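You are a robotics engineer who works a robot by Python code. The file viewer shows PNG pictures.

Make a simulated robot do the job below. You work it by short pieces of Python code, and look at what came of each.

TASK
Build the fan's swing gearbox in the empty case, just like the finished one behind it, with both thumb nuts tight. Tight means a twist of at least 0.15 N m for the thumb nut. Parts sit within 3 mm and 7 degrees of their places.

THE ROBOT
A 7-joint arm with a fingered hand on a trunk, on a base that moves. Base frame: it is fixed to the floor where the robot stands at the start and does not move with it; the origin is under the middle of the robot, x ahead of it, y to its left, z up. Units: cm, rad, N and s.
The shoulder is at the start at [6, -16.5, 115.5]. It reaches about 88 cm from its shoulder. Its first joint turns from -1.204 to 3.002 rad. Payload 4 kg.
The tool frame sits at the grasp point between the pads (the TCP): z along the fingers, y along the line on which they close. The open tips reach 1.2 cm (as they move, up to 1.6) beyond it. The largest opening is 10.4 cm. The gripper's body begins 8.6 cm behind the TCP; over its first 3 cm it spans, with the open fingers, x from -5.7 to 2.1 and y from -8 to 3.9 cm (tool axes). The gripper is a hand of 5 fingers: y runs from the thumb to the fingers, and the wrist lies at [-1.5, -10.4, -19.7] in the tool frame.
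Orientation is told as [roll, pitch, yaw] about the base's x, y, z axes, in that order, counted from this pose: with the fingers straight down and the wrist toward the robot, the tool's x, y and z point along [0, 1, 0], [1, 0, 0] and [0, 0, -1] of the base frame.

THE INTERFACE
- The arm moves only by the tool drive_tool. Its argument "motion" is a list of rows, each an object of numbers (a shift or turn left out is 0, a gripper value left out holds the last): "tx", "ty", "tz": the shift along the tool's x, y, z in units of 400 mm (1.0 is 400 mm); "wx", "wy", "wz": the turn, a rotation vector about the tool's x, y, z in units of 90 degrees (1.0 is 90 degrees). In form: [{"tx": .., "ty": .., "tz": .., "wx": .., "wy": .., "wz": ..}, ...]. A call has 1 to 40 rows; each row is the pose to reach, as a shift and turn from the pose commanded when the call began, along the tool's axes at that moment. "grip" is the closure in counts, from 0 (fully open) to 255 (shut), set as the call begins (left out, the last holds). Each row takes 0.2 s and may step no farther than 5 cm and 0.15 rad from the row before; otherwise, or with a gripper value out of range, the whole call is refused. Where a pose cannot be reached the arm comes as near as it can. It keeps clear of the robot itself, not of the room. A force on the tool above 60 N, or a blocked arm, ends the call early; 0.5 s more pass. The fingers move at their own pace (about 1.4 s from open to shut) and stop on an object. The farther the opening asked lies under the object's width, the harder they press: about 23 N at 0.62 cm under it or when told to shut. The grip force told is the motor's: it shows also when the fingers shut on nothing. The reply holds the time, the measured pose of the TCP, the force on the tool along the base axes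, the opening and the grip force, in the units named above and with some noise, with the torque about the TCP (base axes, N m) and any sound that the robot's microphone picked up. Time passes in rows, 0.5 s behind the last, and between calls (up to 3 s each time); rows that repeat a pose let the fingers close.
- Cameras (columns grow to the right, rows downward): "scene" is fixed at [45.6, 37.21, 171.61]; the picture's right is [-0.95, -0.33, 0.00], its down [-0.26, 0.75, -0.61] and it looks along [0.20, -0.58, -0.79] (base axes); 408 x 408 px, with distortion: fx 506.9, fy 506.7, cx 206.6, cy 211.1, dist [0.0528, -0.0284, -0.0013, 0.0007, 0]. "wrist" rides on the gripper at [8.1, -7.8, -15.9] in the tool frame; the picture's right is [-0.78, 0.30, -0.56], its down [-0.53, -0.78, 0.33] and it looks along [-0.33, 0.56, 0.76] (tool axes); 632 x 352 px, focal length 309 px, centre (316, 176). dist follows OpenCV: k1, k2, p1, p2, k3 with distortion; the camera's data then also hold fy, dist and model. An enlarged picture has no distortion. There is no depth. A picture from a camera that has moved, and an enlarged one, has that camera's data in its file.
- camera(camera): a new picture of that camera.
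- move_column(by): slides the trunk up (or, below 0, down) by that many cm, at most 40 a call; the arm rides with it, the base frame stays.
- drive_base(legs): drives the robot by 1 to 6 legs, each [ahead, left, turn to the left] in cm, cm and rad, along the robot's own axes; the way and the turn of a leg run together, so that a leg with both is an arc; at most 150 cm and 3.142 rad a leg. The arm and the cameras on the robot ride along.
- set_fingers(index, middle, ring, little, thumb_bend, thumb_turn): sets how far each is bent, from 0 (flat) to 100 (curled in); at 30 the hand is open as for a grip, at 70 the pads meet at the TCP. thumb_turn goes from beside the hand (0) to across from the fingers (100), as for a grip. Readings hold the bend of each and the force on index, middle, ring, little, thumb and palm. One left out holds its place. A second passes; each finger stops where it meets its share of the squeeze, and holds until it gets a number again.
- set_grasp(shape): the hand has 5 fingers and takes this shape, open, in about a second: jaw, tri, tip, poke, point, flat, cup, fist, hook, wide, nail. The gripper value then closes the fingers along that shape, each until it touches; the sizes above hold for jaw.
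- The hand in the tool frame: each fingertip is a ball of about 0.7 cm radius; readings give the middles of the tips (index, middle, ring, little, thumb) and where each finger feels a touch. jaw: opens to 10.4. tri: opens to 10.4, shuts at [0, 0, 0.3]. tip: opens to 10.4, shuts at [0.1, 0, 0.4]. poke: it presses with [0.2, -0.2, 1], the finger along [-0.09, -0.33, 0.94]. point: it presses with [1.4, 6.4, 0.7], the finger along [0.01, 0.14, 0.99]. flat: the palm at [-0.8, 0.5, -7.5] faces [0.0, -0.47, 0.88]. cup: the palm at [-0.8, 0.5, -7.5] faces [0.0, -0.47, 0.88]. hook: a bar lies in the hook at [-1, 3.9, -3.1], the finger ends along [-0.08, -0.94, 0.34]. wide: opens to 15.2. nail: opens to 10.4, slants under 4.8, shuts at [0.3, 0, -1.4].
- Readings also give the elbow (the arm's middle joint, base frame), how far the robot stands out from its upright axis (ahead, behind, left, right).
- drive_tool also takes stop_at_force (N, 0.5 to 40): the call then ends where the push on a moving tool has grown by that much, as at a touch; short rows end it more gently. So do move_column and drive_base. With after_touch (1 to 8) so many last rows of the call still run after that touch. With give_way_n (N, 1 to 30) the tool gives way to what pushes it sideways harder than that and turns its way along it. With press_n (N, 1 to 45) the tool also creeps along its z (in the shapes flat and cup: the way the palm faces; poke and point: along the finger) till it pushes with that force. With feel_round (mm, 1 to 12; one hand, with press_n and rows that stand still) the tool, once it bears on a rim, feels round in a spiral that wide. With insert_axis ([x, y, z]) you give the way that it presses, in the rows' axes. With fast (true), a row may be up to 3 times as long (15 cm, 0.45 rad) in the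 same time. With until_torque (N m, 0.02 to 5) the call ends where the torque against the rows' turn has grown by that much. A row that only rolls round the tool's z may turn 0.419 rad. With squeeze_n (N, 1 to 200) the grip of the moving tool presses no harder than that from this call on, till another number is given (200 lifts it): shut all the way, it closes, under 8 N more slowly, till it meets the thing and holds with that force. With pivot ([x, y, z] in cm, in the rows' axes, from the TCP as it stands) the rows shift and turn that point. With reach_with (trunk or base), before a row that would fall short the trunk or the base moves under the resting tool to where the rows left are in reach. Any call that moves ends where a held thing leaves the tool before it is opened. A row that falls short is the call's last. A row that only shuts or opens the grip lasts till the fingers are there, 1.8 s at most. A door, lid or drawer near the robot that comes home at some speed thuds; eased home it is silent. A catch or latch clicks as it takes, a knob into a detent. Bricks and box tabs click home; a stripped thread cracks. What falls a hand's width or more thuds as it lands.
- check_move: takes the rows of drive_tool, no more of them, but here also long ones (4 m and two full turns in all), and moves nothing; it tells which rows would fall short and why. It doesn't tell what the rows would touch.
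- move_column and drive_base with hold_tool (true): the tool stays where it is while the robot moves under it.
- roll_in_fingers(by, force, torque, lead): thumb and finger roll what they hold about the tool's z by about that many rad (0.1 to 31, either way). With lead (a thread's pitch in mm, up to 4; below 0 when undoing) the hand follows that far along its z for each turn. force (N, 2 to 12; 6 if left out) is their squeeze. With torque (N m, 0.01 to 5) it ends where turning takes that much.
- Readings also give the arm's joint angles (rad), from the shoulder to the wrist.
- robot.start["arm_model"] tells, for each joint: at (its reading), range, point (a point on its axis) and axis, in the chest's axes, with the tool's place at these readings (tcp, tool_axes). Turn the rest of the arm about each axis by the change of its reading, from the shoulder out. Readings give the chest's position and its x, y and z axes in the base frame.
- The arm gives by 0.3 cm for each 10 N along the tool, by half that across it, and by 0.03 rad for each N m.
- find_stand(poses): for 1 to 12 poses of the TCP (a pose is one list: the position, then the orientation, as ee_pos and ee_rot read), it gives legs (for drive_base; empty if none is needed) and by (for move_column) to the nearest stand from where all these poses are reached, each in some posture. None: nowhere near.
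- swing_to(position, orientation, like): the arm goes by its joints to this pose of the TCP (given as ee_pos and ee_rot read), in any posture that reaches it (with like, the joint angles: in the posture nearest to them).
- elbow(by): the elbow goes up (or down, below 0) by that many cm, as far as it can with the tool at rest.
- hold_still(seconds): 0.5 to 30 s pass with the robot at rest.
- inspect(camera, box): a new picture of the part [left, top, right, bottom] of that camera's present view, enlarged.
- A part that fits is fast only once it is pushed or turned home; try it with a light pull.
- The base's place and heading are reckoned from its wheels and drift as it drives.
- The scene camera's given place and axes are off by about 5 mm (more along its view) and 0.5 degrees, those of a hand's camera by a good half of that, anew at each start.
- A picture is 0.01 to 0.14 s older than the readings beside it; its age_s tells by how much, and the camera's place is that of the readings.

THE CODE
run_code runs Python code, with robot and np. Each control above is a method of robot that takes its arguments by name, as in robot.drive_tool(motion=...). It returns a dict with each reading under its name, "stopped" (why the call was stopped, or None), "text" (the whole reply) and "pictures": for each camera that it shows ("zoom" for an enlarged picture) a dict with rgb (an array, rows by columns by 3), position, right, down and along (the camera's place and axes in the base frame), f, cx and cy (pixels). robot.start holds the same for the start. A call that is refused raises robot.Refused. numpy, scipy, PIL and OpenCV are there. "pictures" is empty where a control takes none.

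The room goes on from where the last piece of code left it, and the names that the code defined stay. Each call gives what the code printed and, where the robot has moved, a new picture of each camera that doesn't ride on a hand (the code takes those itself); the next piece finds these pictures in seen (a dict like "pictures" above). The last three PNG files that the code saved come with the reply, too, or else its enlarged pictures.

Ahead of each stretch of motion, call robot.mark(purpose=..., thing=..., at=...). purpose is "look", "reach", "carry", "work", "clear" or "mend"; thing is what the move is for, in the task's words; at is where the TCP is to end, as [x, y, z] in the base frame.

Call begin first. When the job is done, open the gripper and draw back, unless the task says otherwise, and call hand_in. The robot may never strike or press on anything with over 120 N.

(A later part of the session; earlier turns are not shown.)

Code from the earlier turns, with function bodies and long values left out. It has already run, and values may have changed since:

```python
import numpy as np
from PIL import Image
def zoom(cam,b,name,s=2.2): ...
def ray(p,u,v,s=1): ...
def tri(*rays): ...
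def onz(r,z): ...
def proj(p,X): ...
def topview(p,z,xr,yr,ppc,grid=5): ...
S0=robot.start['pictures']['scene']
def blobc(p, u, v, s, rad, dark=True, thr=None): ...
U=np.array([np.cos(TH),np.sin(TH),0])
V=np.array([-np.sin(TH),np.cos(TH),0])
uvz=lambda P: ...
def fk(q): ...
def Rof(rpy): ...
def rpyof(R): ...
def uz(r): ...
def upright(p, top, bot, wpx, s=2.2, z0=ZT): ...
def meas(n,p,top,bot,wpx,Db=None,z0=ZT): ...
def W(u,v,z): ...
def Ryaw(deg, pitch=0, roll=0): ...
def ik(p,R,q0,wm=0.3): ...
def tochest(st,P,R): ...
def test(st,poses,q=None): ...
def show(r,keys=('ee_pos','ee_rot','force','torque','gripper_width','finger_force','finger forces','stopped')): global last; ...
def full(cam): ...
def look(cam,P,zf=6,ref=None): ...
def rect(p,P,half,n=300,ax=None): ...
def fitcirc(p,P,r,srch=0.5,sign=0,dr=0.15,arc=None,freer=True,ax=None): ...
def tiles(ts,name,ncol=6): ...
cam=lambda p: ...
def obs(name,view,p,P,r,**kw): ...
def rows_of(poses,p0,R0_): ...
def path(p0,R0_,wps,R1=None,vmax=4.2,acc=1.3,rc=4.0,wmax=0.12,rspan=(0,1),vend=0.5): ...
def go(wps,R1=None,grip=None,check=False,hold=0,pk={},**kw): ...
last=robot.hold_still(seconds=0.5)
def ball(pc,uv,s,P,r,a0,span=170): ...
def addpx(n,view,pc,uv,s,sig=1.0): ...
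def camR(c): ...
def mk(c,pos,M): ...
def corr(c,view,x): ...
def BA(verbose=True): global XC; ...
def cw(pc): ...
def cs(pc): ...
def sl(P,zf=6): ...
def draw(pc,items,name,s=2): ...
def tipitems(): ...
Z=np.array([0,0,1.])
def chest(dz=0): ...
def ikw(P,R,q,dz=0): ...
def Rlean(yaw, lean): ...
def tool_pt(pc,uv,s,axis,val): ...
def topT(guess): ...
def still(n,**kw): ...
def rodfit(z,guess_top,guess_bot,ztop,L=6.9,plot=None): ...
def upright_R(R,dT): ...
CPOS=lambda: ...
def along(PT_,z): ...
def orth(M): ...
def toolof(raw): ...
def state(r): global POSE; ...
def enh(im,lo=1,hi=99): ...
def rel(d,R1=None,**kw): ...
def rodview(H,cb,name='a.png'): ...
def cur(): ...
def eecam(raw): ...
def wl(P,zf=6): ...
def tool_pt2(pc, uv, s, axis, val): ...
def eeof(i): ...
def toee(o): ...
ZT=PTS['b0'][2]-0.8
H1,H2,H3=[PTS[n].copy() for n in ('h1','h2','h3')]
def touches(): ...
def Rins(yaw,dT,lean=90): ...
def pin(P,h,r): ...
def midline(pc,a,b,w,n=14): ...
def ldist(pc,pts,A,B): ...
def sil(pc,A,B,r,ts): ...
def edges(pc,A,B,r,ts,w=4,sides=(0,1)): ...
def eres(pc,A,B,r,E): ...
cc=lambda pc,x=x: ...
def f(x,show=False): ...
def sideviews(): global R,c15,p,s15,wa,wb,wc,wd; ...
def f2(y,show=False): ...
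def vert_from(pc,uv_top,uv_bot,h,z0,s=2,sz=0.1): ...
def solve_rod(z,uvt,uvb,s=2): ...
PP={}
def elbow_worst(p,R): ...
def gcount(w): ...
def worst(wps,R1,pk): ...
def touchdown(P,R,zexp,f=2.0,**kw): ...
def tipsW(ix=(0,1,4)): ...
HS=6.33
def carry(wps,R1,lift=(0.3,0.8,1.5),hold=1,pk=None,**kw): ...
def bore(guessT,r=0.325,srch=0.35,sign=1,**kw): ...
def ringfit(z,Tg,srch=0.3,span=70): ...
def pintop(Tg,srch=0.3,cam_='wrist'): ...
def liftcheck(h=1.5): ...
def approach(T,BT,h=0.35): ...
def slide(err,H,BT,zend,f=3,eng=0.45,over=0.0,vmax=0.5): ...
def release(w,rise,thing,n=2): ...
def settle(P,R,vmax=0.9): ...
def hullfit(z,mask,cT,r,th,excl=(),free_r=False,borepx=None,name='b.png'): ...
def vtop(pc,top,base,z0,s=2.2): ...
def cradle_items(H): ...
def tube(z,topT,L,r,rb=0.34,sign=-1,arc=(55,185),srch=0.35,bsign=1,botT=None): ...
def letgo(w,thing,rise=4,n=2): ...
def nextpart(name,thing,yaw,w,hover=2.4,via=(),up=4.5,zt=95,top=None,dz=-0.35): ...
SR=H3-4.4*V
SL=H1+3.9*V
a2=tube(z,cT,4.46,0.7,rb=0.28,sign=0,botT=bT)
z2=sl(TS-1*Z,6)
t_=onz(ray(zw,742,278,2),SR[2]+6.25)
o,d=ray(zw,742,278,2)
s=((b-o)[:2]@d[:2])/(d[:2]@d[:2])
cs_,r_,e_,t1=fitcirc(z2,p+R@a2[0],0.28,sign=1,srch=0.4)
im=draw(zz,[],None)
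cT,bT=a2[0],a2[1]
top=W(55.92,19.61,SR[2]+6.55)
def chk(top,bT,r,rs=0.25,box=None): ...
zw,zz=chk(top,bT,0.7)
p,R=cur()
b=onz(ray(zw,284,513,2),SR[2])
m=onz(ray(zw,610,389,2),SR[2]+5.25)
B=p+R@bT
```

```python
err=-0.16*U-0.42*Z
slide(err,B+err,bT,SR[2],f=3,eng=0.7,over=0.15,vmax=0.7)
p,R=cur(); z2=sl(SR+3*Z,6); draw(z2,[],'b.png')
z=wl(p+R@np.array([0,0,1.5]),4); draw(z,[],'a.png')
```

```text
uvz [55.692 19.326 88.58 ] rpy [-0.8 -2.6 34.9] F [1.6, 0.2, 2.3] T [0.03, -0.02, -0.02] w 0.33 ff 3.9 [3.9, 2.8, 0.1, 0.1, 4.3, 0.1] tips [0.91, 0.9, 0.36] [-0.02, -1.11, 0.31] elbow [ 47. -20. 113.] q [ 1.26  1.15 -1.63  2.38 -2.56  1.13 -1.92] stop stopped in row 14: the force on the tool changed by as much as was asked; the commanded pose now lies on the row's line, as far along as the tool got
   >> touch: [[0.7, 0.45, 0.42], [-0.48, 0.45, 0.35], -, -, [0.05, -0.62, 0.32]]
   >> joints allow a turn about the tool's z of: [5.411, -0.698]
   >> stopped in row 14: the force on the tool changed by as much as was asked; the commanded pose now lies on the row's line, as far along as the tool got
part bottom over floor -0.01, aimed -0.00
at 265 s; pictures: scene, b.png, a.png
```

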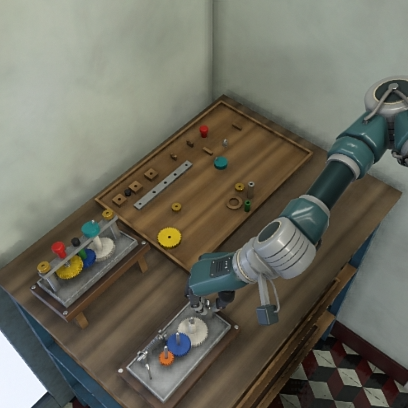

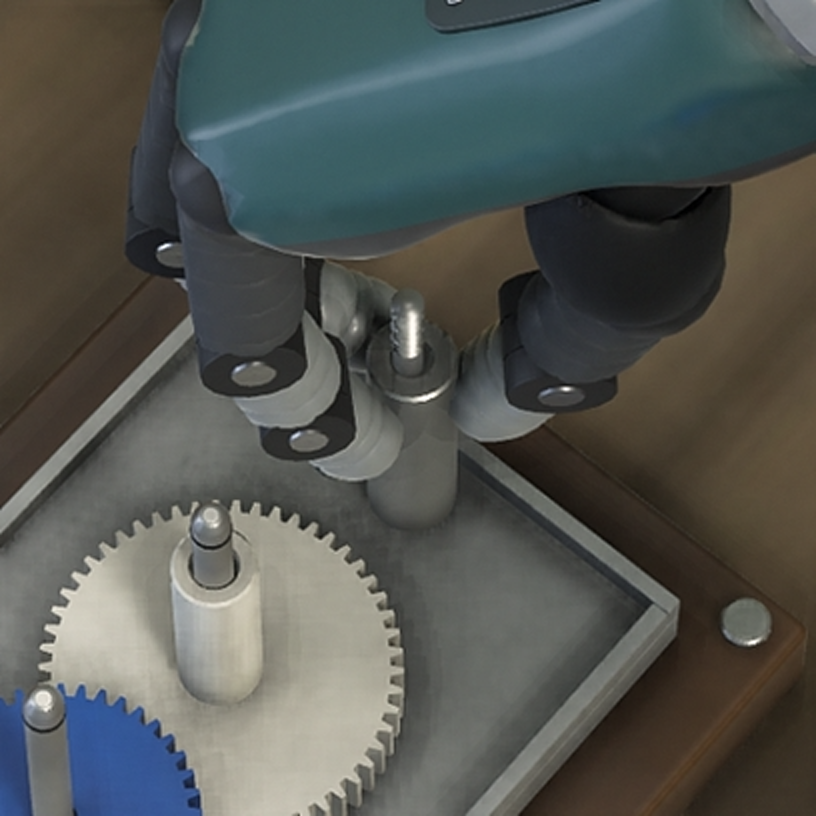

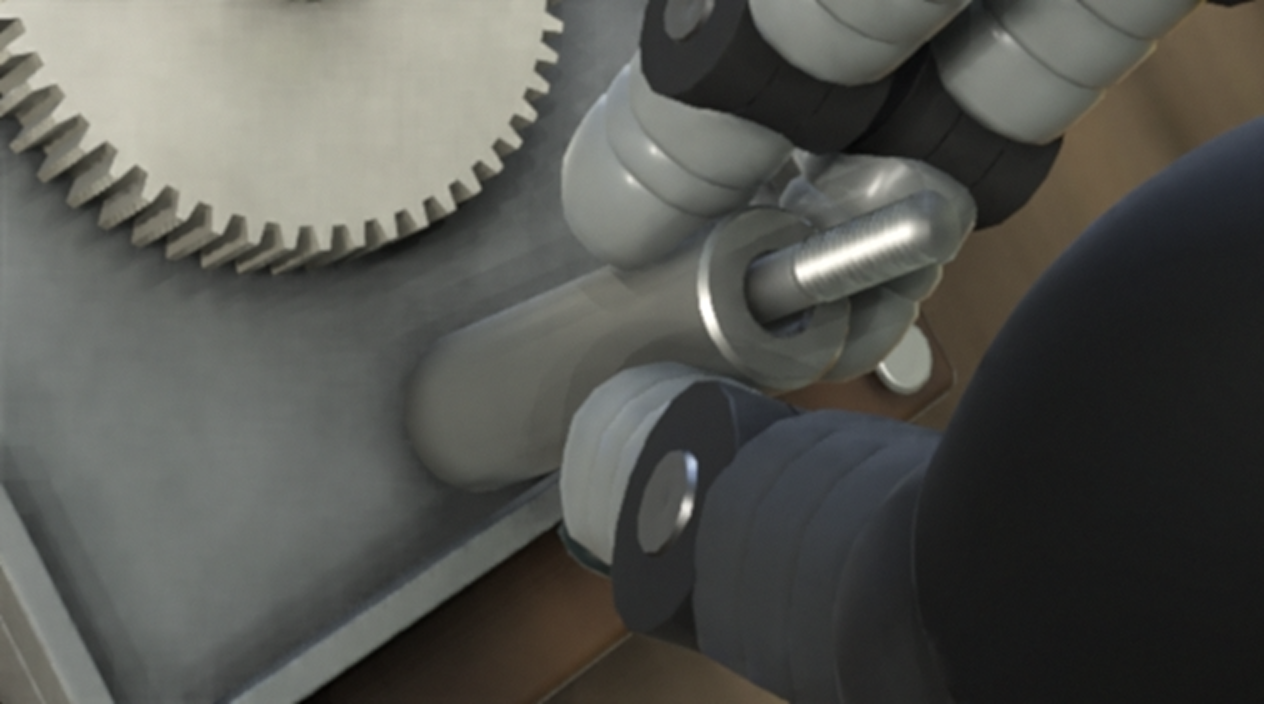

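```python
p,R=cur(); zt_=wl(p+R@np.array([0,0.1,-1.8]),6); STH=zt_
ax0=p+R@np.array([0.0,0.12,-0.39]); cam=zt_['position']; n=(cam-ax0)*[1,1,0]; n/=np.linalg.norm(n); side=np.cross(Z,n)
t=rect(zt_,ax0+1.2*Z+0.24*n,1.3,700,ax=(Z,side)); Image.fromarray(t).save('b.png')
letgo(1.9,'grey spacer')
nextpart('yellow','yellow gear',0,None,hover=6.5,dz=0.2)
state(robot.set_grasp(shape='tip'))
T=PP['yellow']; z=wl(T,3); c,r,e,t=fitcirc(z,T,0.325,sign=1); print(uvz(c),r,e); draw(z,[('c',c,2.55)]+tipitems(),'a.png')
```

```text
uvz [55.705 19.374 88.58 ] rpy [-0.8 -2.6 34.9] F [0.4, 0.0, -0.9] T [0.01, -0.03, 0.01] w 1.77 ff 0.1 [0.0, 0.0, 0.0, 0.0, 0.1, 0.0] tips [0.77, 1.55, 0.36] [0.01, -1.78, 0.29] elbow [ 47. -20. 113.] q [ 1.26  1.15 -1.63  2.38 -2.56  1.13 -1.92] stop None
   >> mean force: [0.71, 0.28, 0.7]
   >> joints allow a turn about the tool's z of: [5.411, -0.698]
uvz [74.218 10.878 90.24 ] rpy [-0.3  0.1  0.2] F [0.0, 0.1, 0.1] T [-0.02, 0.01, 0.0] w 1.77 ff 0.0 [0.0, 0.0, 0.1, 0.0, 0.0, 0.0] tips [0.77, 1.55, 0.36] [0.01, -1.78, 0.29] elbow [ 49. -18. 114.] q [ 1.33  1.11 -1.5   1.86 -2.34  1.23 -1.86] stop None
   >> joints allow a turn about the tool's z of: [5.236, -0.698]
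uvz [74.208 10.874 90.26 ] rpy [-0.3  0.1  0.2] F [-0.2, 0.1, 0.9] T [0.04, 0.04, 0.0] w 9.81 ff 0.1 [0.0, 0.0, 0.1, 0.1, 0.1, 0.1] tips [0.08, 5.79, 0.13] [0.0, -5.78, 0.17] elbow [ 49. -18. 114.] q [ 1.33  1.11 -1.5   1.86 -2.34  1.23 -1.86] stop None
[74.158 10.865 83.775] 0.3232828299977222 0.0016982869199717865
at 270 s; pictures: scene, b.png, a.png
```

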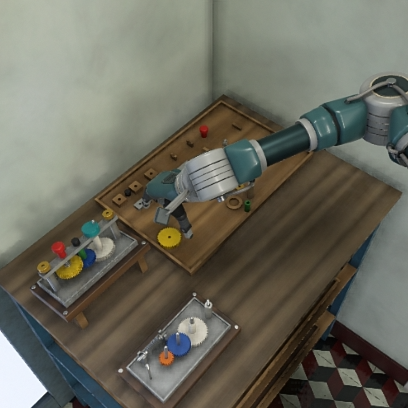

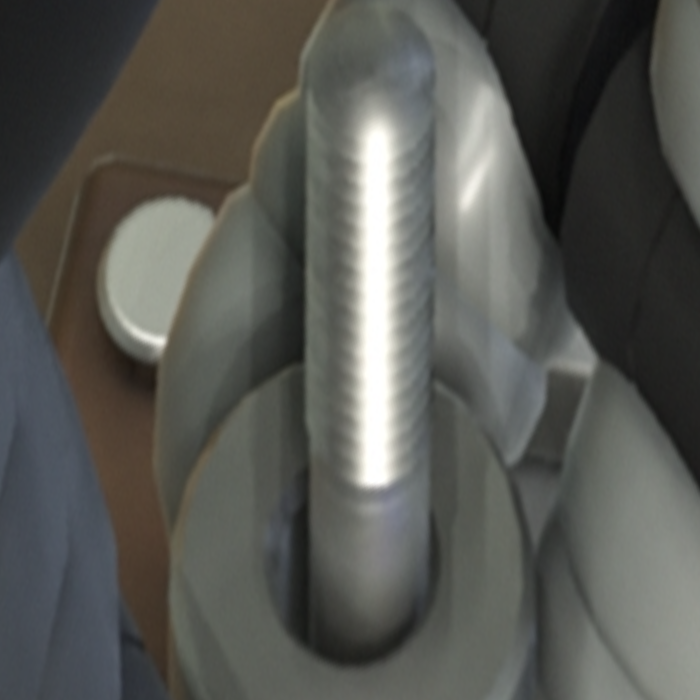

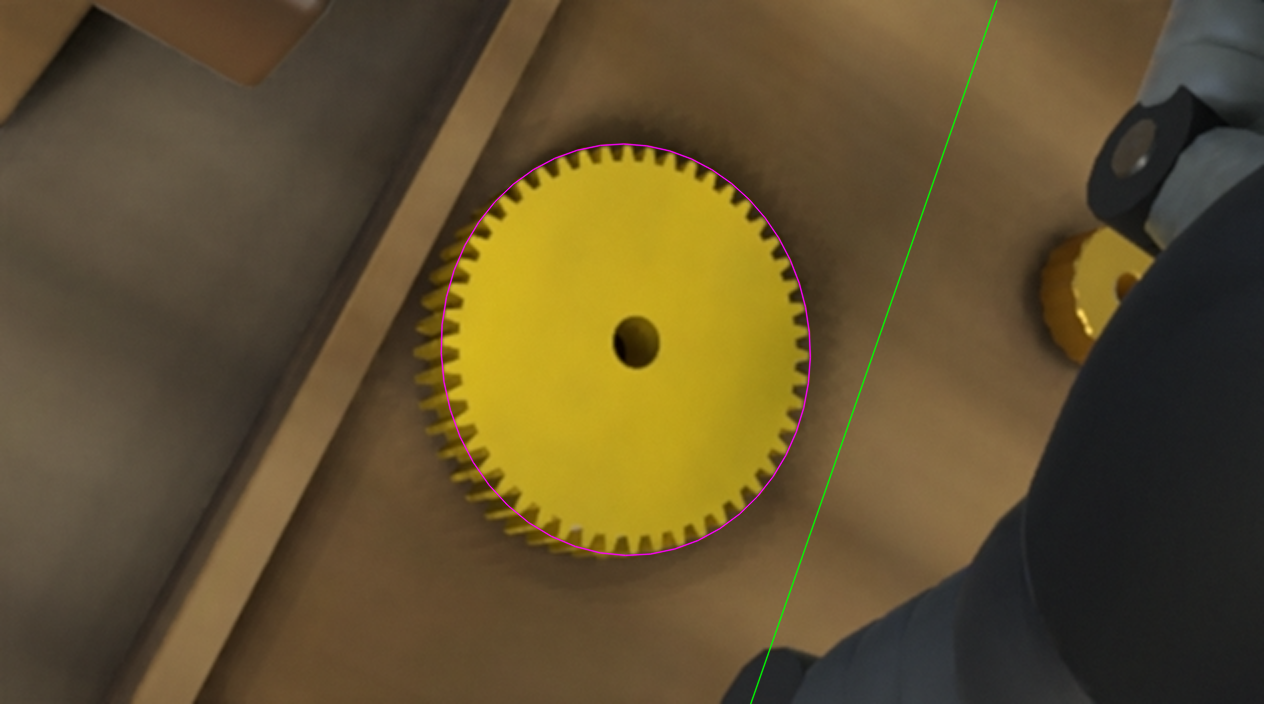

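```python
R=Ryaw(0); P=np.r_[c[:2],ZT+2.7]-0.06*V
go([P],R,grip=gcount(6.4),hold=1,pk=dict(vmax=1.4,acc=0.5,vend=0.3))
p,R=cur(); z=wl(T,3); c,r,e,t=fitcirc(z,T,0.325,sign=1); print(uvz(c),R.T@(c-p)); draw(z,[('c',c,2.55)]+tipitems(),'a.png'); print(last['fingertips'])
```

```text
uvz [74.066 10.99  85.53 ] rpy [ 0.1 -0.1 -0.4] F [0.7, 0.7, 0.3] T [0.0, 0.0, 0.01] w 6.44 ff 0.0 [0.0, 0.0, 0.0, 0.1, 0.1, 0.1] tips [0.04, 3.9, 0.34] [-0.02, -3.92, 0.28] elbow [ 49. -17. 113.] q [ 1.27  1.09 -1.57  1.82 -2.43  1.14 -1.78] stop None
   >> joints allow a turn about the tool's z of: [5.236, -0.698]
[74.036 10.997 83.775] [ 0.003 -0.034  1.755]
[[0.04, 3.9, 0.34], [-0.89, -0.4, -4.7], [-2.49, -0.63, -5.44], [-3.75, -0.95, -6.05], [-0.02, -3.92, 0.28]]
at 272 s; pictures: scene, a.png
```

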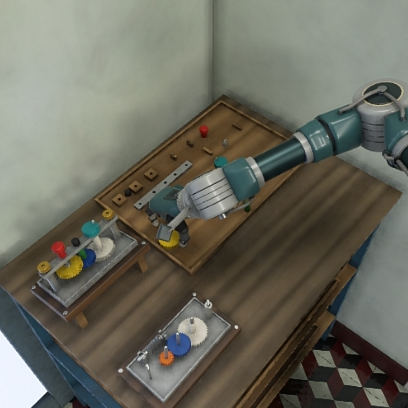

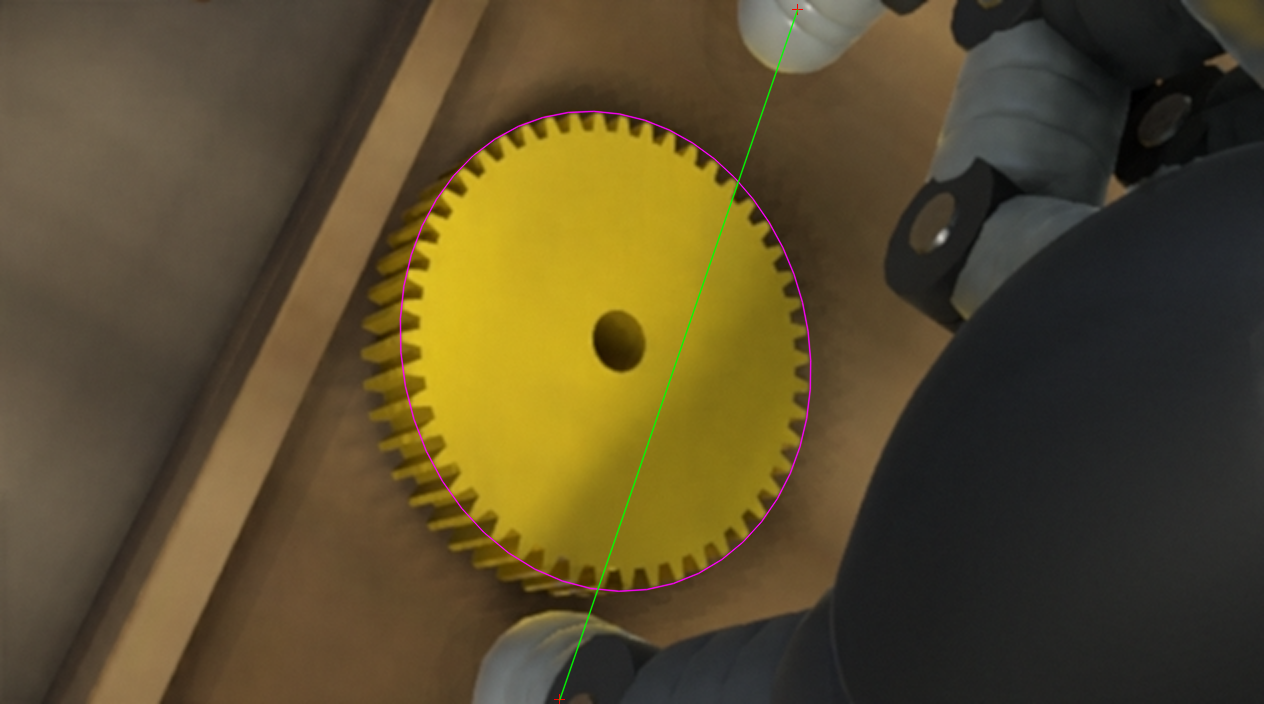

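```python
print(last['bend']); 
for uv in ((933,222),(886,265),(895,285),(1172,118)): print(uv,tool_pt2(z,uv,2,0,-0.2))
zz=wl(p+R@np.array([-0.9,0.5,-3.5]),3); draw(zz,[('p',p+R@np.array(last['fingertips'][1]))]+[('l',[p+R@np.array([0,0,k]) for k in (0,-3.3)])],'a.png')
```

```text
[45.0, 93.0, 95.0, 96.0, 45.0, 100.0]
(933, 222) [-0.2    0.344 -3.132]
(886, 265) [-0.2    0.026 -2.592]
(895, 285) [-0.2   -0.231 -2.826]
(1172, 118) [-0.2    0.586 -5.951]
at 272 s; pictures: a.png
```

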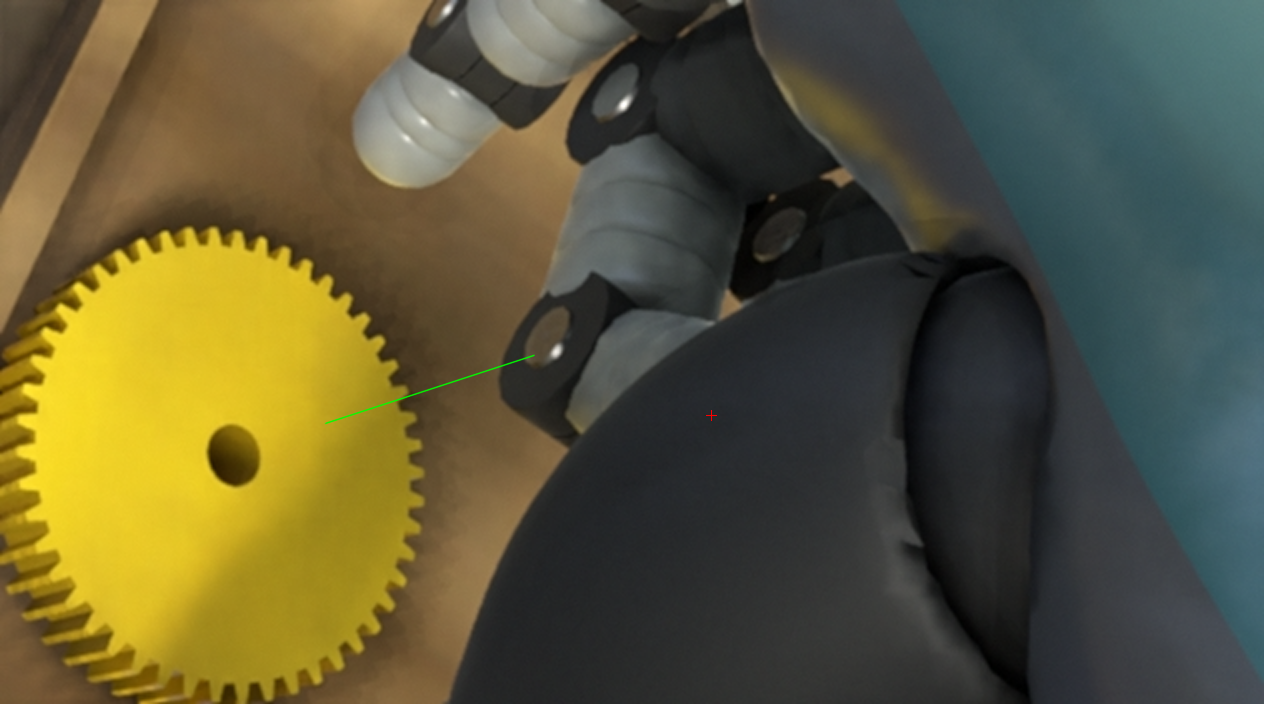

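```python
p,R=cur(); P=c-R@np.array([0.03,-0.03,0]); touchdown(P,R,ZT+1.15)
p,R=cur(); z=wl(T,4); c,r,e,t=fitcirc(z,T,0.325,sign=1); print('in tool',R.T@(c-p))
```

```text
uvz [74.064 10.667 84.01 ] rpy [ 0.1 -0.1 -0.4] F [0.5, 0.1, 0.3] T [0.0, 0.03, 0.01] w 6.41 ff 0.0 [0.2, 0.1, 0.0, 0.0, 0.1, 0.0] tips [0.04, 3.9, 0.34] [-0.02, -3.92, 0.28] elbow [ 48. -18. 112.] q [ 1.24  1.08 -1.58  1.8  -2.46  1.11 -1.76] stop stopped in row 8: the force on the tool changed by as much as was asked; the commanded pose now lies on the row's line, as far along as the tool got
   >> joints allow a turn about the tool's z of: [5.236, -0.698]
   >> stopped in row 8: the force on the tool changed by as much as was asked; the commanded pose now lies on the row's line, as far along as the tool got
in tool [0.138 0.05  0.235]
at 274 s; pictures: scene, 433_zoom.png
```

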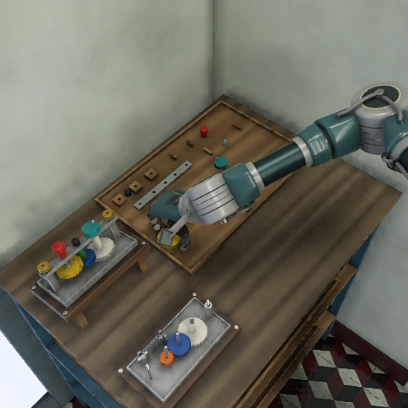

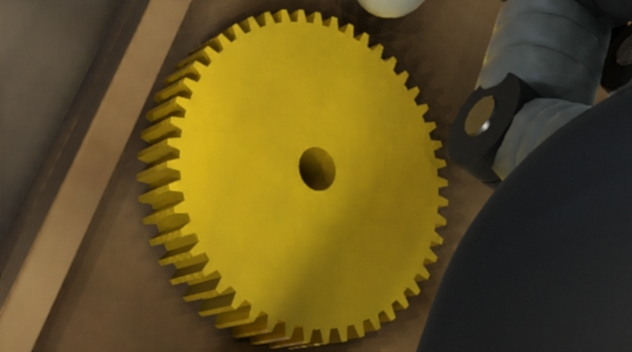

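```python
p,R=cur(); a=p+0.08*R[:,0]
state(robot.drive_tool(motion=rows_of([(a,R)]*6,p,R),grip=255,squeeze_n=6,press_n=2))
robot.mark(purpose='carry',thing='yellow gear',at=list(H1+3.1*Z))
print(liftcheck(1.5),last['bend'],last['fingertips'])
p,R=cur(); z=wl(p-0.5*Z,3.3); g=z['rgb'].astype(int); mask=(g[...,0]>g[...,2]+70)&(g[...,1]>0.72*g[...,0])&(g[...,2]<0.35*g[...,0])
cT,t=bore(np.array([0.08,0,0.18])); tiles([t],'t.png')
draw(z,[('c',p+R@cT,2.55),('c',p+R@cT-1.03*Z,2.55,(0,255,255))]+tipitems(),'a.png')
```

```text
uvz [73.983 10.764 84.05 ] rpy [ 0.1 -0.1 -0.4] F [1.1, 0.7, 2.4] T [0.01, -0.01, 0.0] w 4.11 ff 6.0 [7.2, 0.0, 0.0, 0.0, 6.9, 0.0] tips [0.03, 2.66, 0.4] [-0.03, -2.99, 0.28] elbow [ 48. -18. 112.] q [ 1.24  1.08 -1.58  1.8  -2.46  1.11 -1.76] stop None
   >> mean force: [0.74, 0.54, 2.33]
   >> touch: [[0.09, 2.28, 0.44], -, -, -, [0.05, -2.74, 0.43]]
   >> joints allow a turn about the tool's z of: [5.236, -0.698]
uvz [73.983 10.764 85.52 ] rpy [ 0.1 -0.1 -0.4] F [0.4, -0.6, 0.2] T [-0.02, 0.0, 0.01] w 4.07 ff 5.9 [5.9, 0.1, 0.1, 0.0, 5.9, 0.0] tips [0.0, 2.6, 0.43] [-0.03, -2.99, 0.28] elbow [ 48. -18. 113.] q [ 1.26  1.09 -1.56  1.82 -2.43  1.14 -1.78] stop None
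   >> touch: [[-0.01, 2.14, 0.41], -, -, -, [-0.06, -2.52, 0.36]]
   >> joints allow a turn about the tool's z of: [5.236, -0.698]
True [55.0, 100.0, 100.0, 100.0, 53.0, 100.0] [[0.0, 2.6, 0.43], [-0.91, -0.21, -5.95], [-2.48, -0.49, -6.49], [-3.69, -0.7, -7.03], [-0.03, -2.99, 0.28]]
bore [ 0.083 -0.136  0.18 ] r 0.333 e 0.001
at 278 s; pictures: scene, t.png, a.png
```

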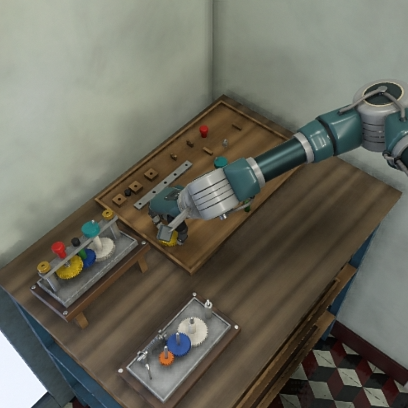

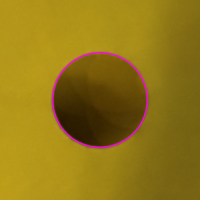

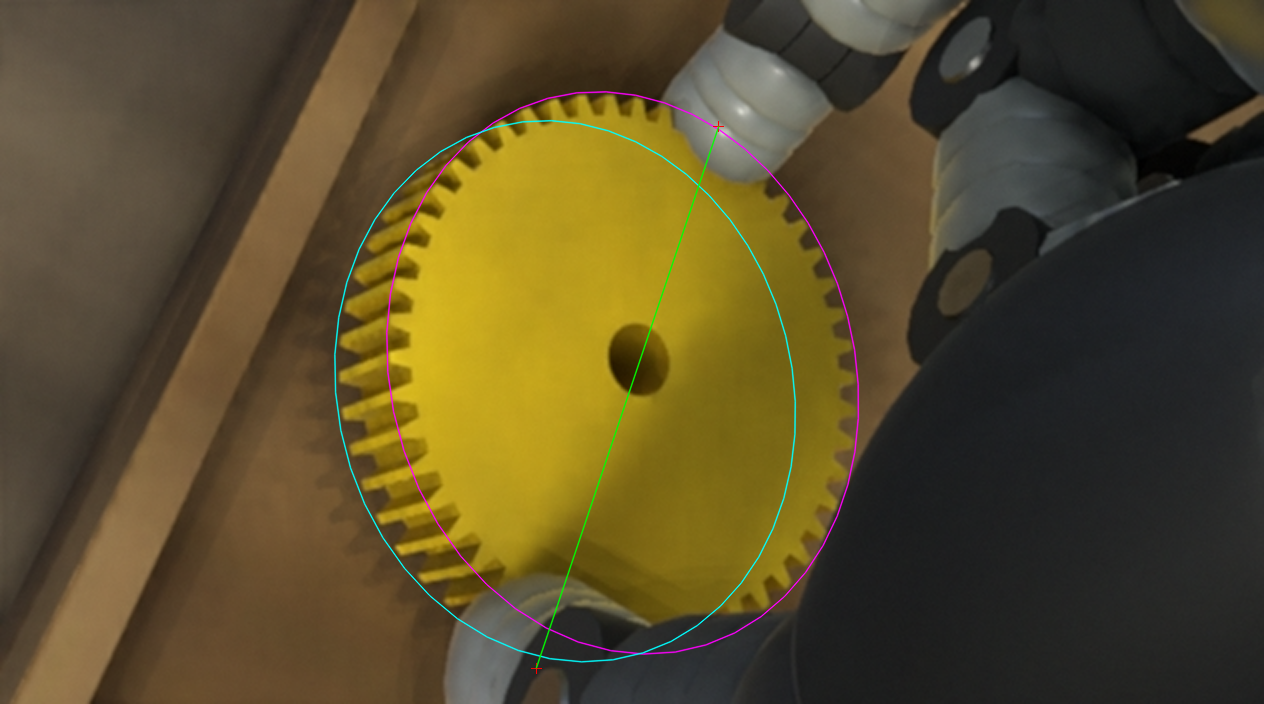

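```python
BT=cT+[0,0,1.03]; R1=Ryaw(65); T1=W(55.66,30.68,H1[2]+HS)
Pend=T1+1.4*Z+1.9*U+0.5*V-R1@BT
wps=[W(72,11,95.5),W(61,24,96),np.r_[Pend[:2],Pend[2]+1.5],Pend]
pk=dict(rc=5,vmax=3.4,acc=0.8,vend=0.4,rspan=(0.15,0.92)); print(worst(wps,R1,pk))
carry(wps,R1,lift=(),pk=pk)
cT,t=bore(cT); top,t2=pintop(T1,0.4); tiles([t,t2],'t.png')
p,R=cur(); z=wl(p-1.5*Z-1*U,2.6); draw(z,[('c',p+R@cT,2.55),('c',p+R@cT-1.03*Z,2.55,(0,255,255)),('p',top),('c',H1+1.8*Z,0.33),('c',H1+1.8*Z,1.25),('l',[SL,SL+6.5*Z])],'a.png')
```

```text
(18, np.float64(-19.8))
uvz [57.681 31.276 93.54 ] rpy [ 0.2 -0.2 65.2] F [0.1, -0.5, 0.2] T [0.03, 0.03, 0.02] w 4.06 ff 6.3 [5.9, 0.0, 0.1, 0.0, 5.9, 0.0] tips [0.0, 2.6, 0.43] [-0.03, -2.99, 0.28] elbow [ 53. -11. 114.] q [ 1.4   0.86 -1.52  2.06 -2.03  0.98 -2.59] stop None
   >> touch: [[-0.03, 2.21, 0.36], -, -, -, [-0.15, -2.5, 0.26]]
   >> joints allow a turn about the tool's z of: [5.76, -0.175]
bore [ 0.083 -0.137  0.18 ] r 0.333 e 0.001
top [55.759 30.65  90.857] score 53
at 282 s; pictures: scene, t.png, a.png
```

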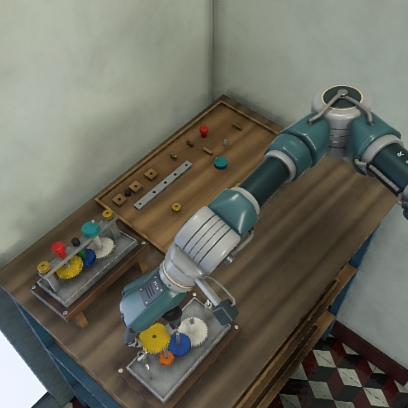

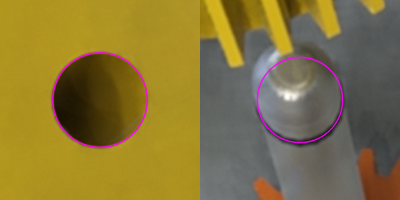

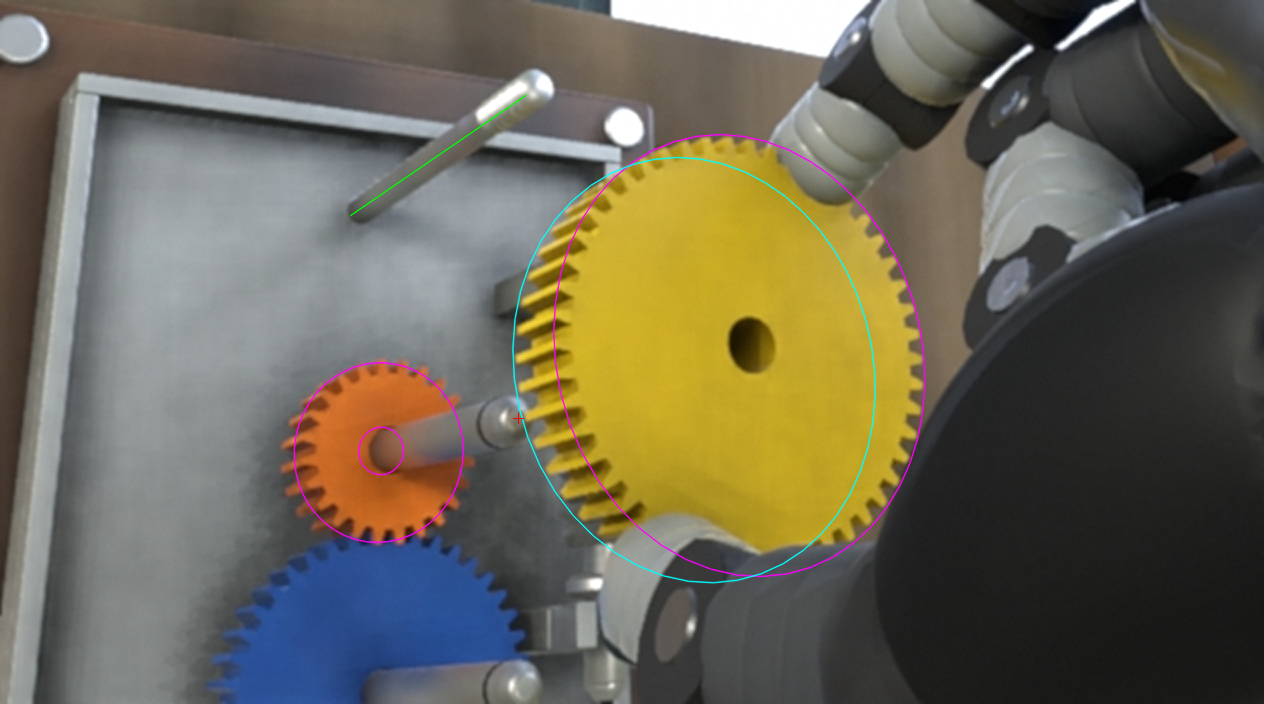

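```python
off=W(0.16,0.13,0); BT=cT+[0,0,1.03]
err=approach(top,BT,h=0.4)
p,R=cur(); z=wl(p-1.5*Z-1*U,2.6); draw(z,[('c',p+R@cT,2.55),('p',top),('c',H1+off+1.8*Z,1.25),('l',[SL+off,SL+off+6.5*Z]),('c',H2+off+(HS-0.47)*Z-0.04*U-0.05*V,0.3)],'a.png')
t2_,tt=pintop(H2+off+HS*Z,0.4); print('h2 top now',uvz(t2_-off)); z2=sl(T1,6); draw(z2,[('c',p+R@cT-off,0.33),('p',top-off)],'b.png')
```

```text
uvz [55.934 30.663 92.38 ] rpy [ 0.3 -0.2 65.2] F [0.2, -0.4, 0.3] T [0.02, 0.0, 0.01] w 4.06 ff 6.0 [5.8, 0.1, 0.0, 0.1, 5.8, 0.0] tips [0.0, 2.6, 0.43] [-0.03, -2.99, 0.28] elbow [ 52. -11. 113.] q [ 1.37  0.87 -1.53  2.12 -2.09  0.98 -2.54] stop None
   >> touch: [[0.0, 2.24, 0.44], -, -, -, [-0.15, -2.45, 0.29]]
   >> joints allow a turn about the tool's z of: [5.76, -0.175]
to go [-0.038  0.07  -0.313]
top [56.122 27.519 90.856] score 1
h2 top now [55.962 27.389 90.856]
at 283 s; pictures: scene, a.png, b.png
```

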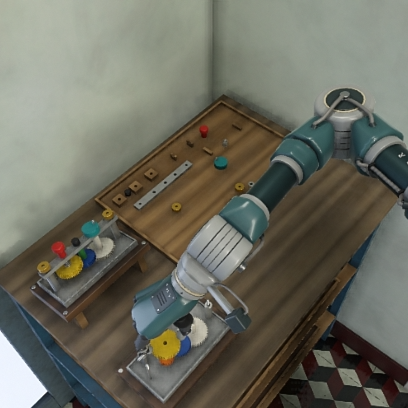

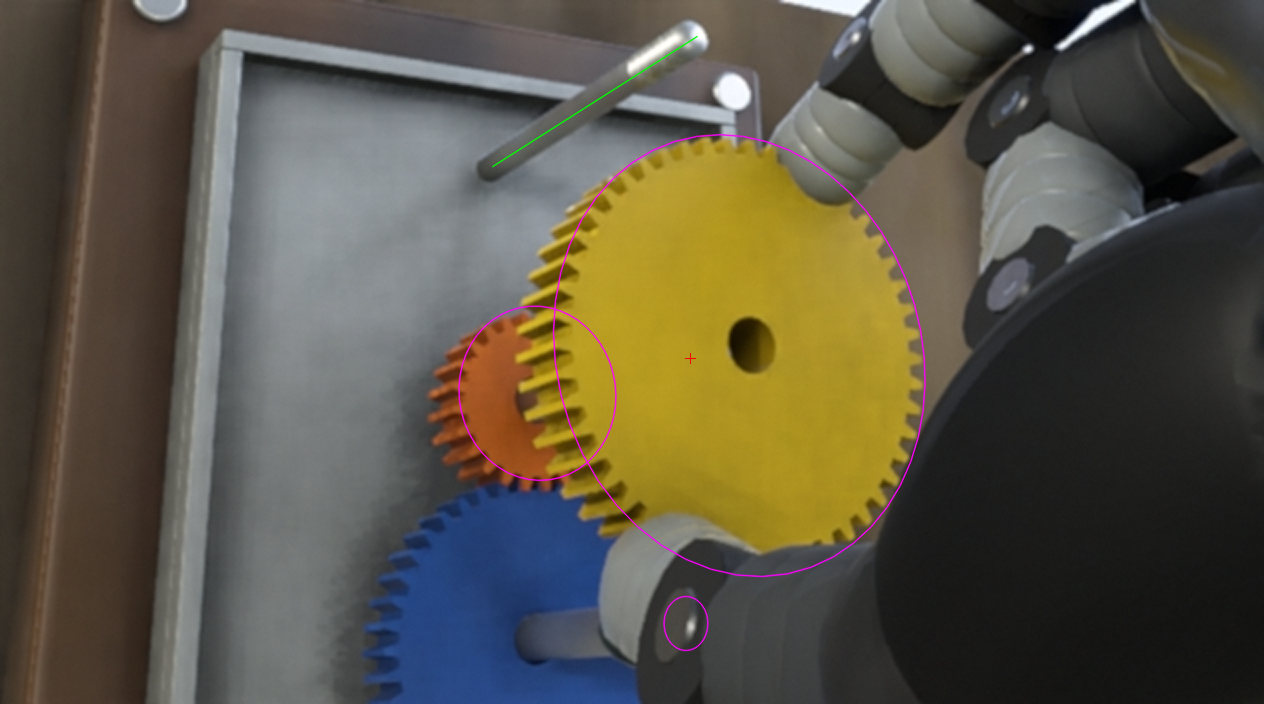

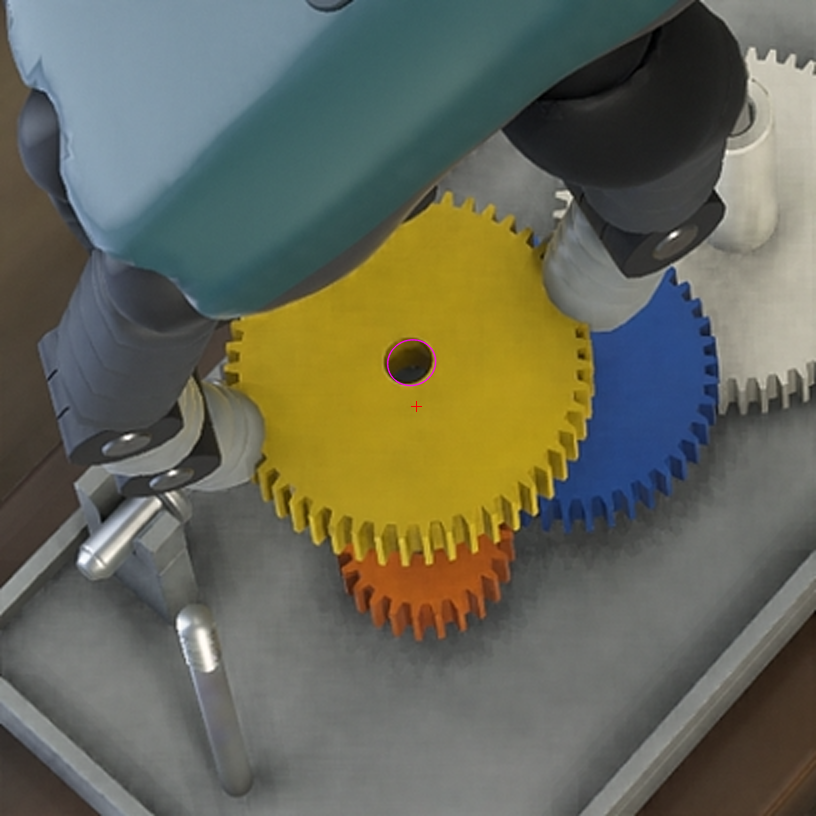

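```python
slide(err,H1+off-0.05*U,BT,H1[2]+1.8,f=2.5,eng=0.55,over=0.0,vmax=0.6)
p,R=cur(); z=wl(p-0.3*Z,2.6); draw(z,[('c',p+R@cT,2.55)],'a.png'); z2=sl(H1+3*Z,6); draw(z2,[('c',H1+2.84*Z,2.55),('p',H1+HS*Z)],'b.png'); print(last['finger forces'])
```

```text
uvz [56.033 31.122 87.75 ] rpy [ 0.2 -0.3 65.2] F [0.4, -0.2, 0.8] T [-0.02, 0.02, -0.01] w 4.06 ff 6.3 [6.1, 0.0, 0.1, 0.0, 6.1, 0.1] tips [0.0, 2.6, 0.43] [-0.03, -2.99, 0.28] elbow [ 52. -11. 111.] q [ 1.28  0.85 -1.57  2.07 -2.21  0.91 -2.52] stop None
   >> touch: [[0.05, 2.22, 0.39], -, -, -, [-0.06, -2.48, 0.3]]
   >> joints allow a turn about the tool's z of: [5.76, -0.175]
part bottom over floor 2.01, aimed 1.80
[6.1, 0.0, 0.1, 0.0, 6.1, 0.1]
at 286 s; pictures: scene, a.png, b.png
```

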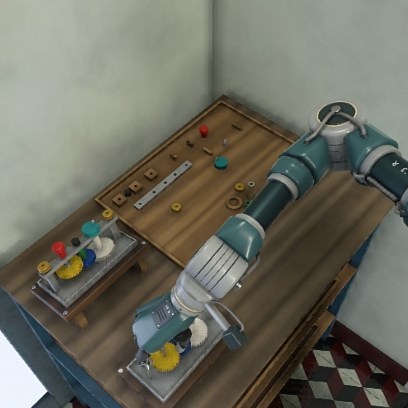

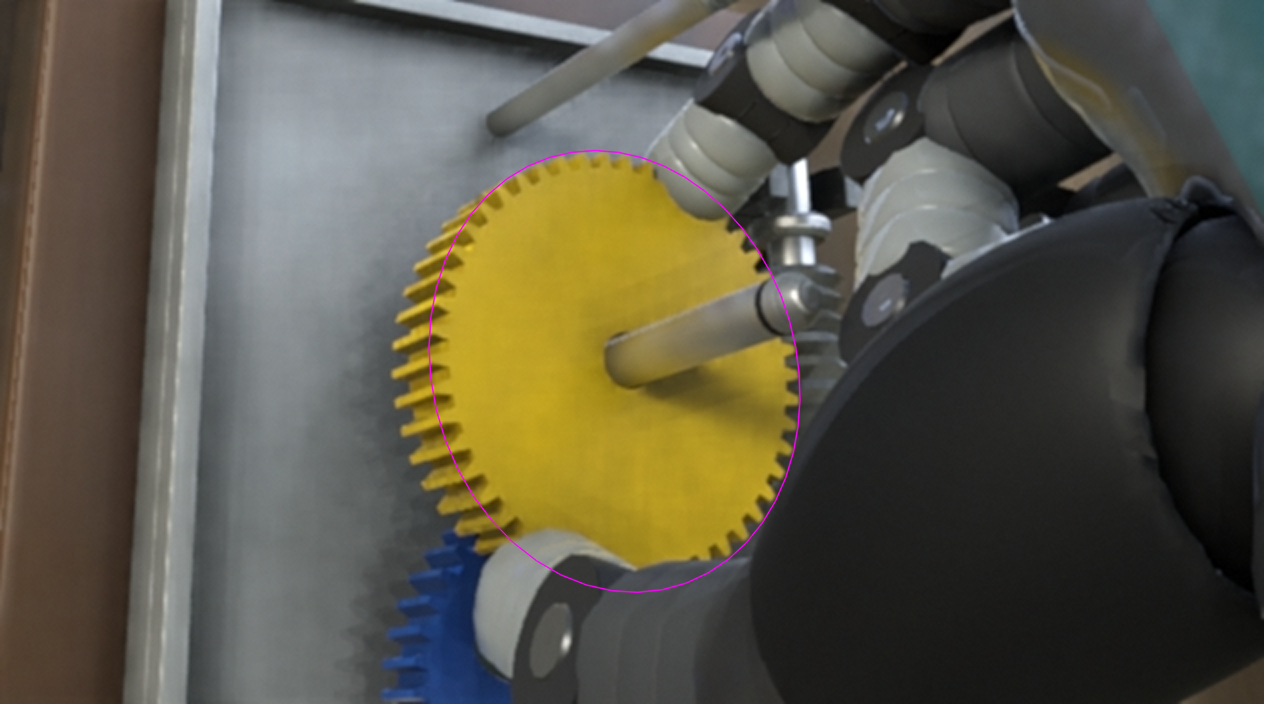

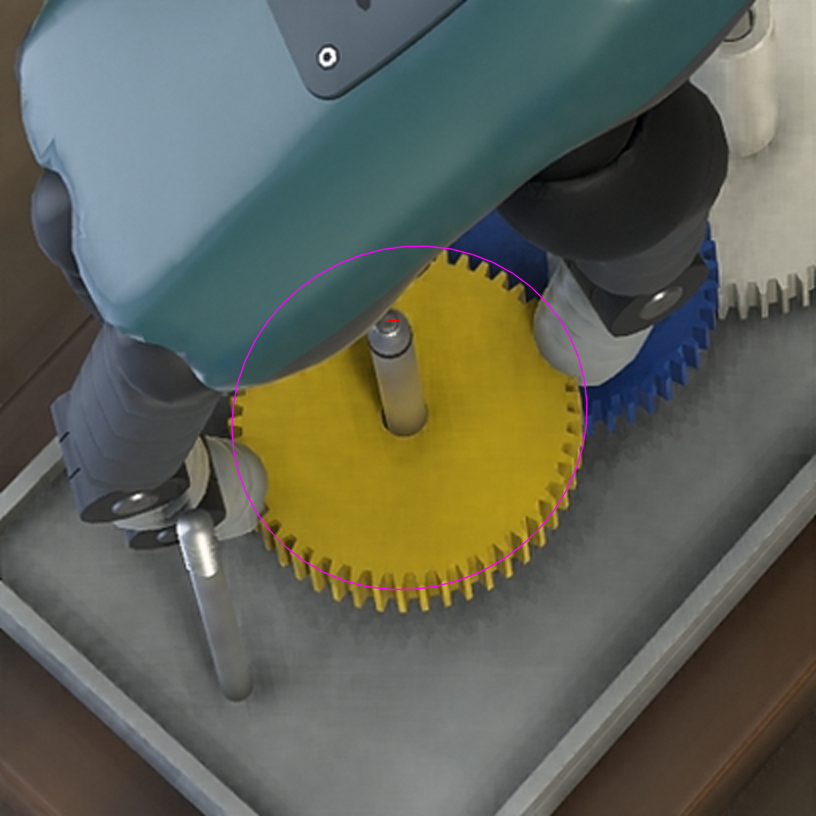

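```python
p,R=cur(); robot.mark(purpose='clear',thing='yellow gear',at=list(p+5.5*Z))
state(robot.set_fingers(index=50,thumb_bend=49)); print(last['bend'],last['fingertips'])
p,R=cur(); z2=sl(H1+3*Z,6); draw(z2,[('c',H1+2.84*Z,2.55),('p',H1+HS*Z)],'b.png')
```

```text
uvz [55.861 31.204 87.63 ] rpy [ 0.2 -0.2 65.2] F [0.5, 0.8, -0.1] T [-0.01, -0.01, -0.05] w 5.32 ff 0.0 [0.0, 0.0, 0.0, 0.0, 0.0, 0.0] tips [0.14, 3.28, 0.45] [-0.21, -3.56, 0.26] elbow [ 52. -11. 111.] q [ 1.28  0.85 -1.57  2.07 -2.21  0.92 -2.52] stop None
   >> mean force: [-0.02, -0.03, 0.59]
[50.0, 100.0, 100.0, 100.0, 49.0, 100.0] [[0.14, 3.28, 0.45], [-0.91, -0.21, -5.95], [-2.53, -0.42, -6.49], [-3.69, -0.7, -7.03], [-0.21, -3.56, 0.26]]
at 287 s; pictures: scene, b.png
```

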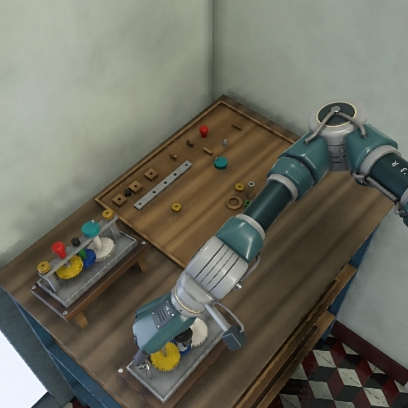

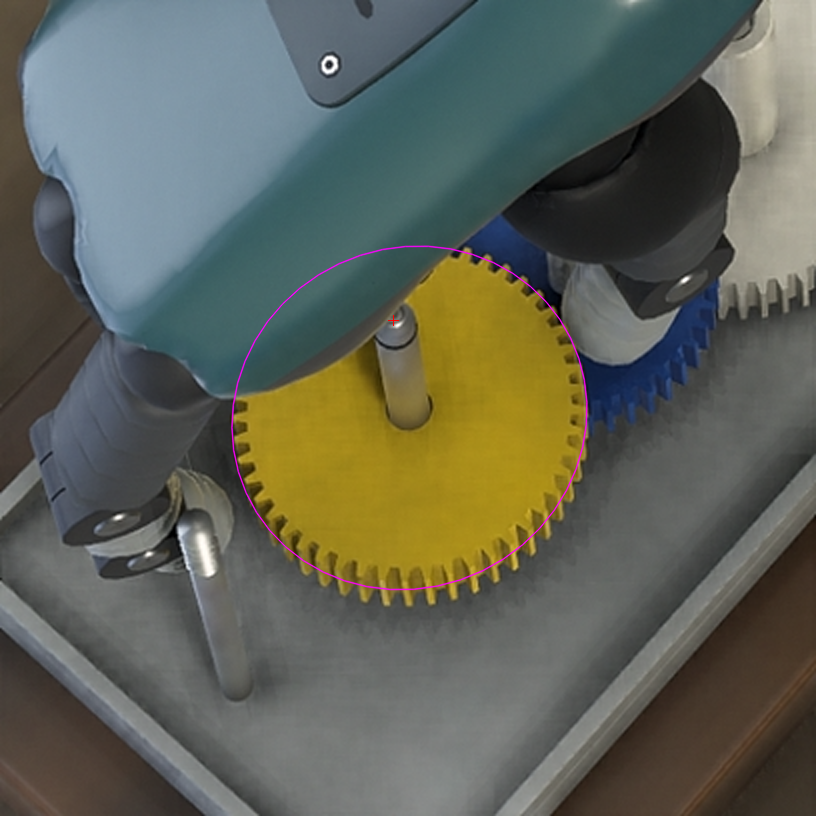

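```python
zw=wl(H1+4.4*Z,6); z2=sl(H1+4.4*Z,6)
tw,t1=pintop(H1+HS*Z+off,0.4); ts,t2=pintop(H1+HS*Z,0.4,cam_='scene'); o_=tw-ts
zw=wl(H1+2.9*Z,3)
cw_,r,e,t3=fitcirc(zw,H1+off+2.84*Z,2.5,sign=0,srch=0.3,arc=(100,230)); print(uvz(cw_),r,e)
draw(zw,[('c',H1+o_+2.84*Z,2.52),('c',H1+o_+1.8*Z,2.52,(0,255,255)),('c',H2+o_+1.83*Z,2.2,(0,255,0)),('c',H2+o_,2.2,(0,255,0)),('c',H1+o_+2.84*Z,0.33)],'a.png'); tiles([t1,t2,t3],'t.png')
```

```text
top [55.886 31.    90.857] score 45
top [55.801 30.771 90.857] score 29
[55.631 30.881 87.367] 2.5281967571882196 0.025083282755065106
at 287 s; pictures: a.png, t.png
```

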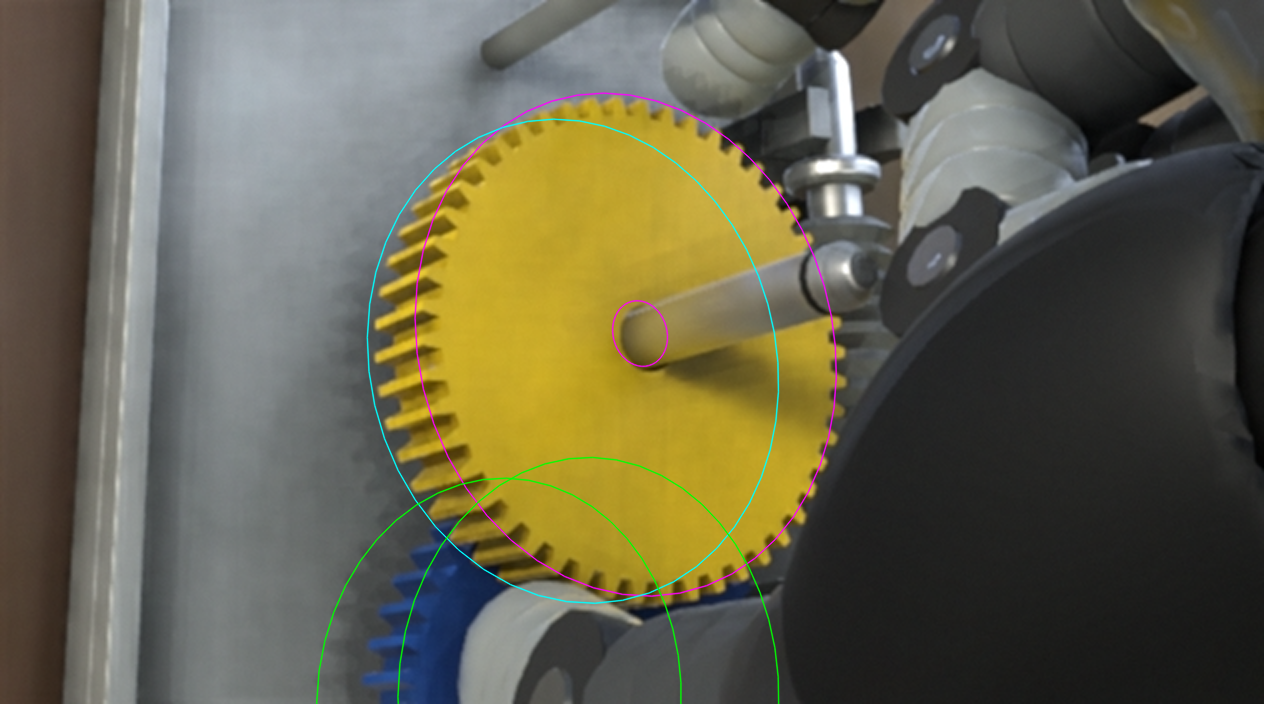

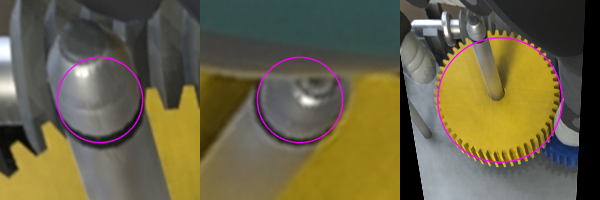

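```python
zw=wl(H1+4.4*Z,6); z2=sl(H1+4.4*Z,6)
def camarc(pc,P,w=80):
    d=pc['position']-P; a=np.degrees(np.arctan2(d@V,d@U)); return (a-w,a+w)
bw,r,e,t1=fitcirc(zw,H1+o_+2.84*Z,0.33,sign=1,srch=0.25,arc=camarc(zw,H1),freer=False); bs,r,e,t2=fitcirc(z2,H1+2.84*Z,0.33,sign=1,srch=0.25,arc=camarc(z2,H1),freer=False)
def rayto(pc,X,sh=0): d=X-pc['position']; return pc['position']-sh,d/np.linalg.norm(d)
X,e=tri(rayto(zw,bw,o_),rayto(z2,bs)); print(uvz(X-H1),e); tiles([t1,t2],'t.png')
```

```text
[ 0.046 -0.056  2.884] [0.008298834791369034, 0.008298834791374991]
at 287 s; pictures: t.png
```

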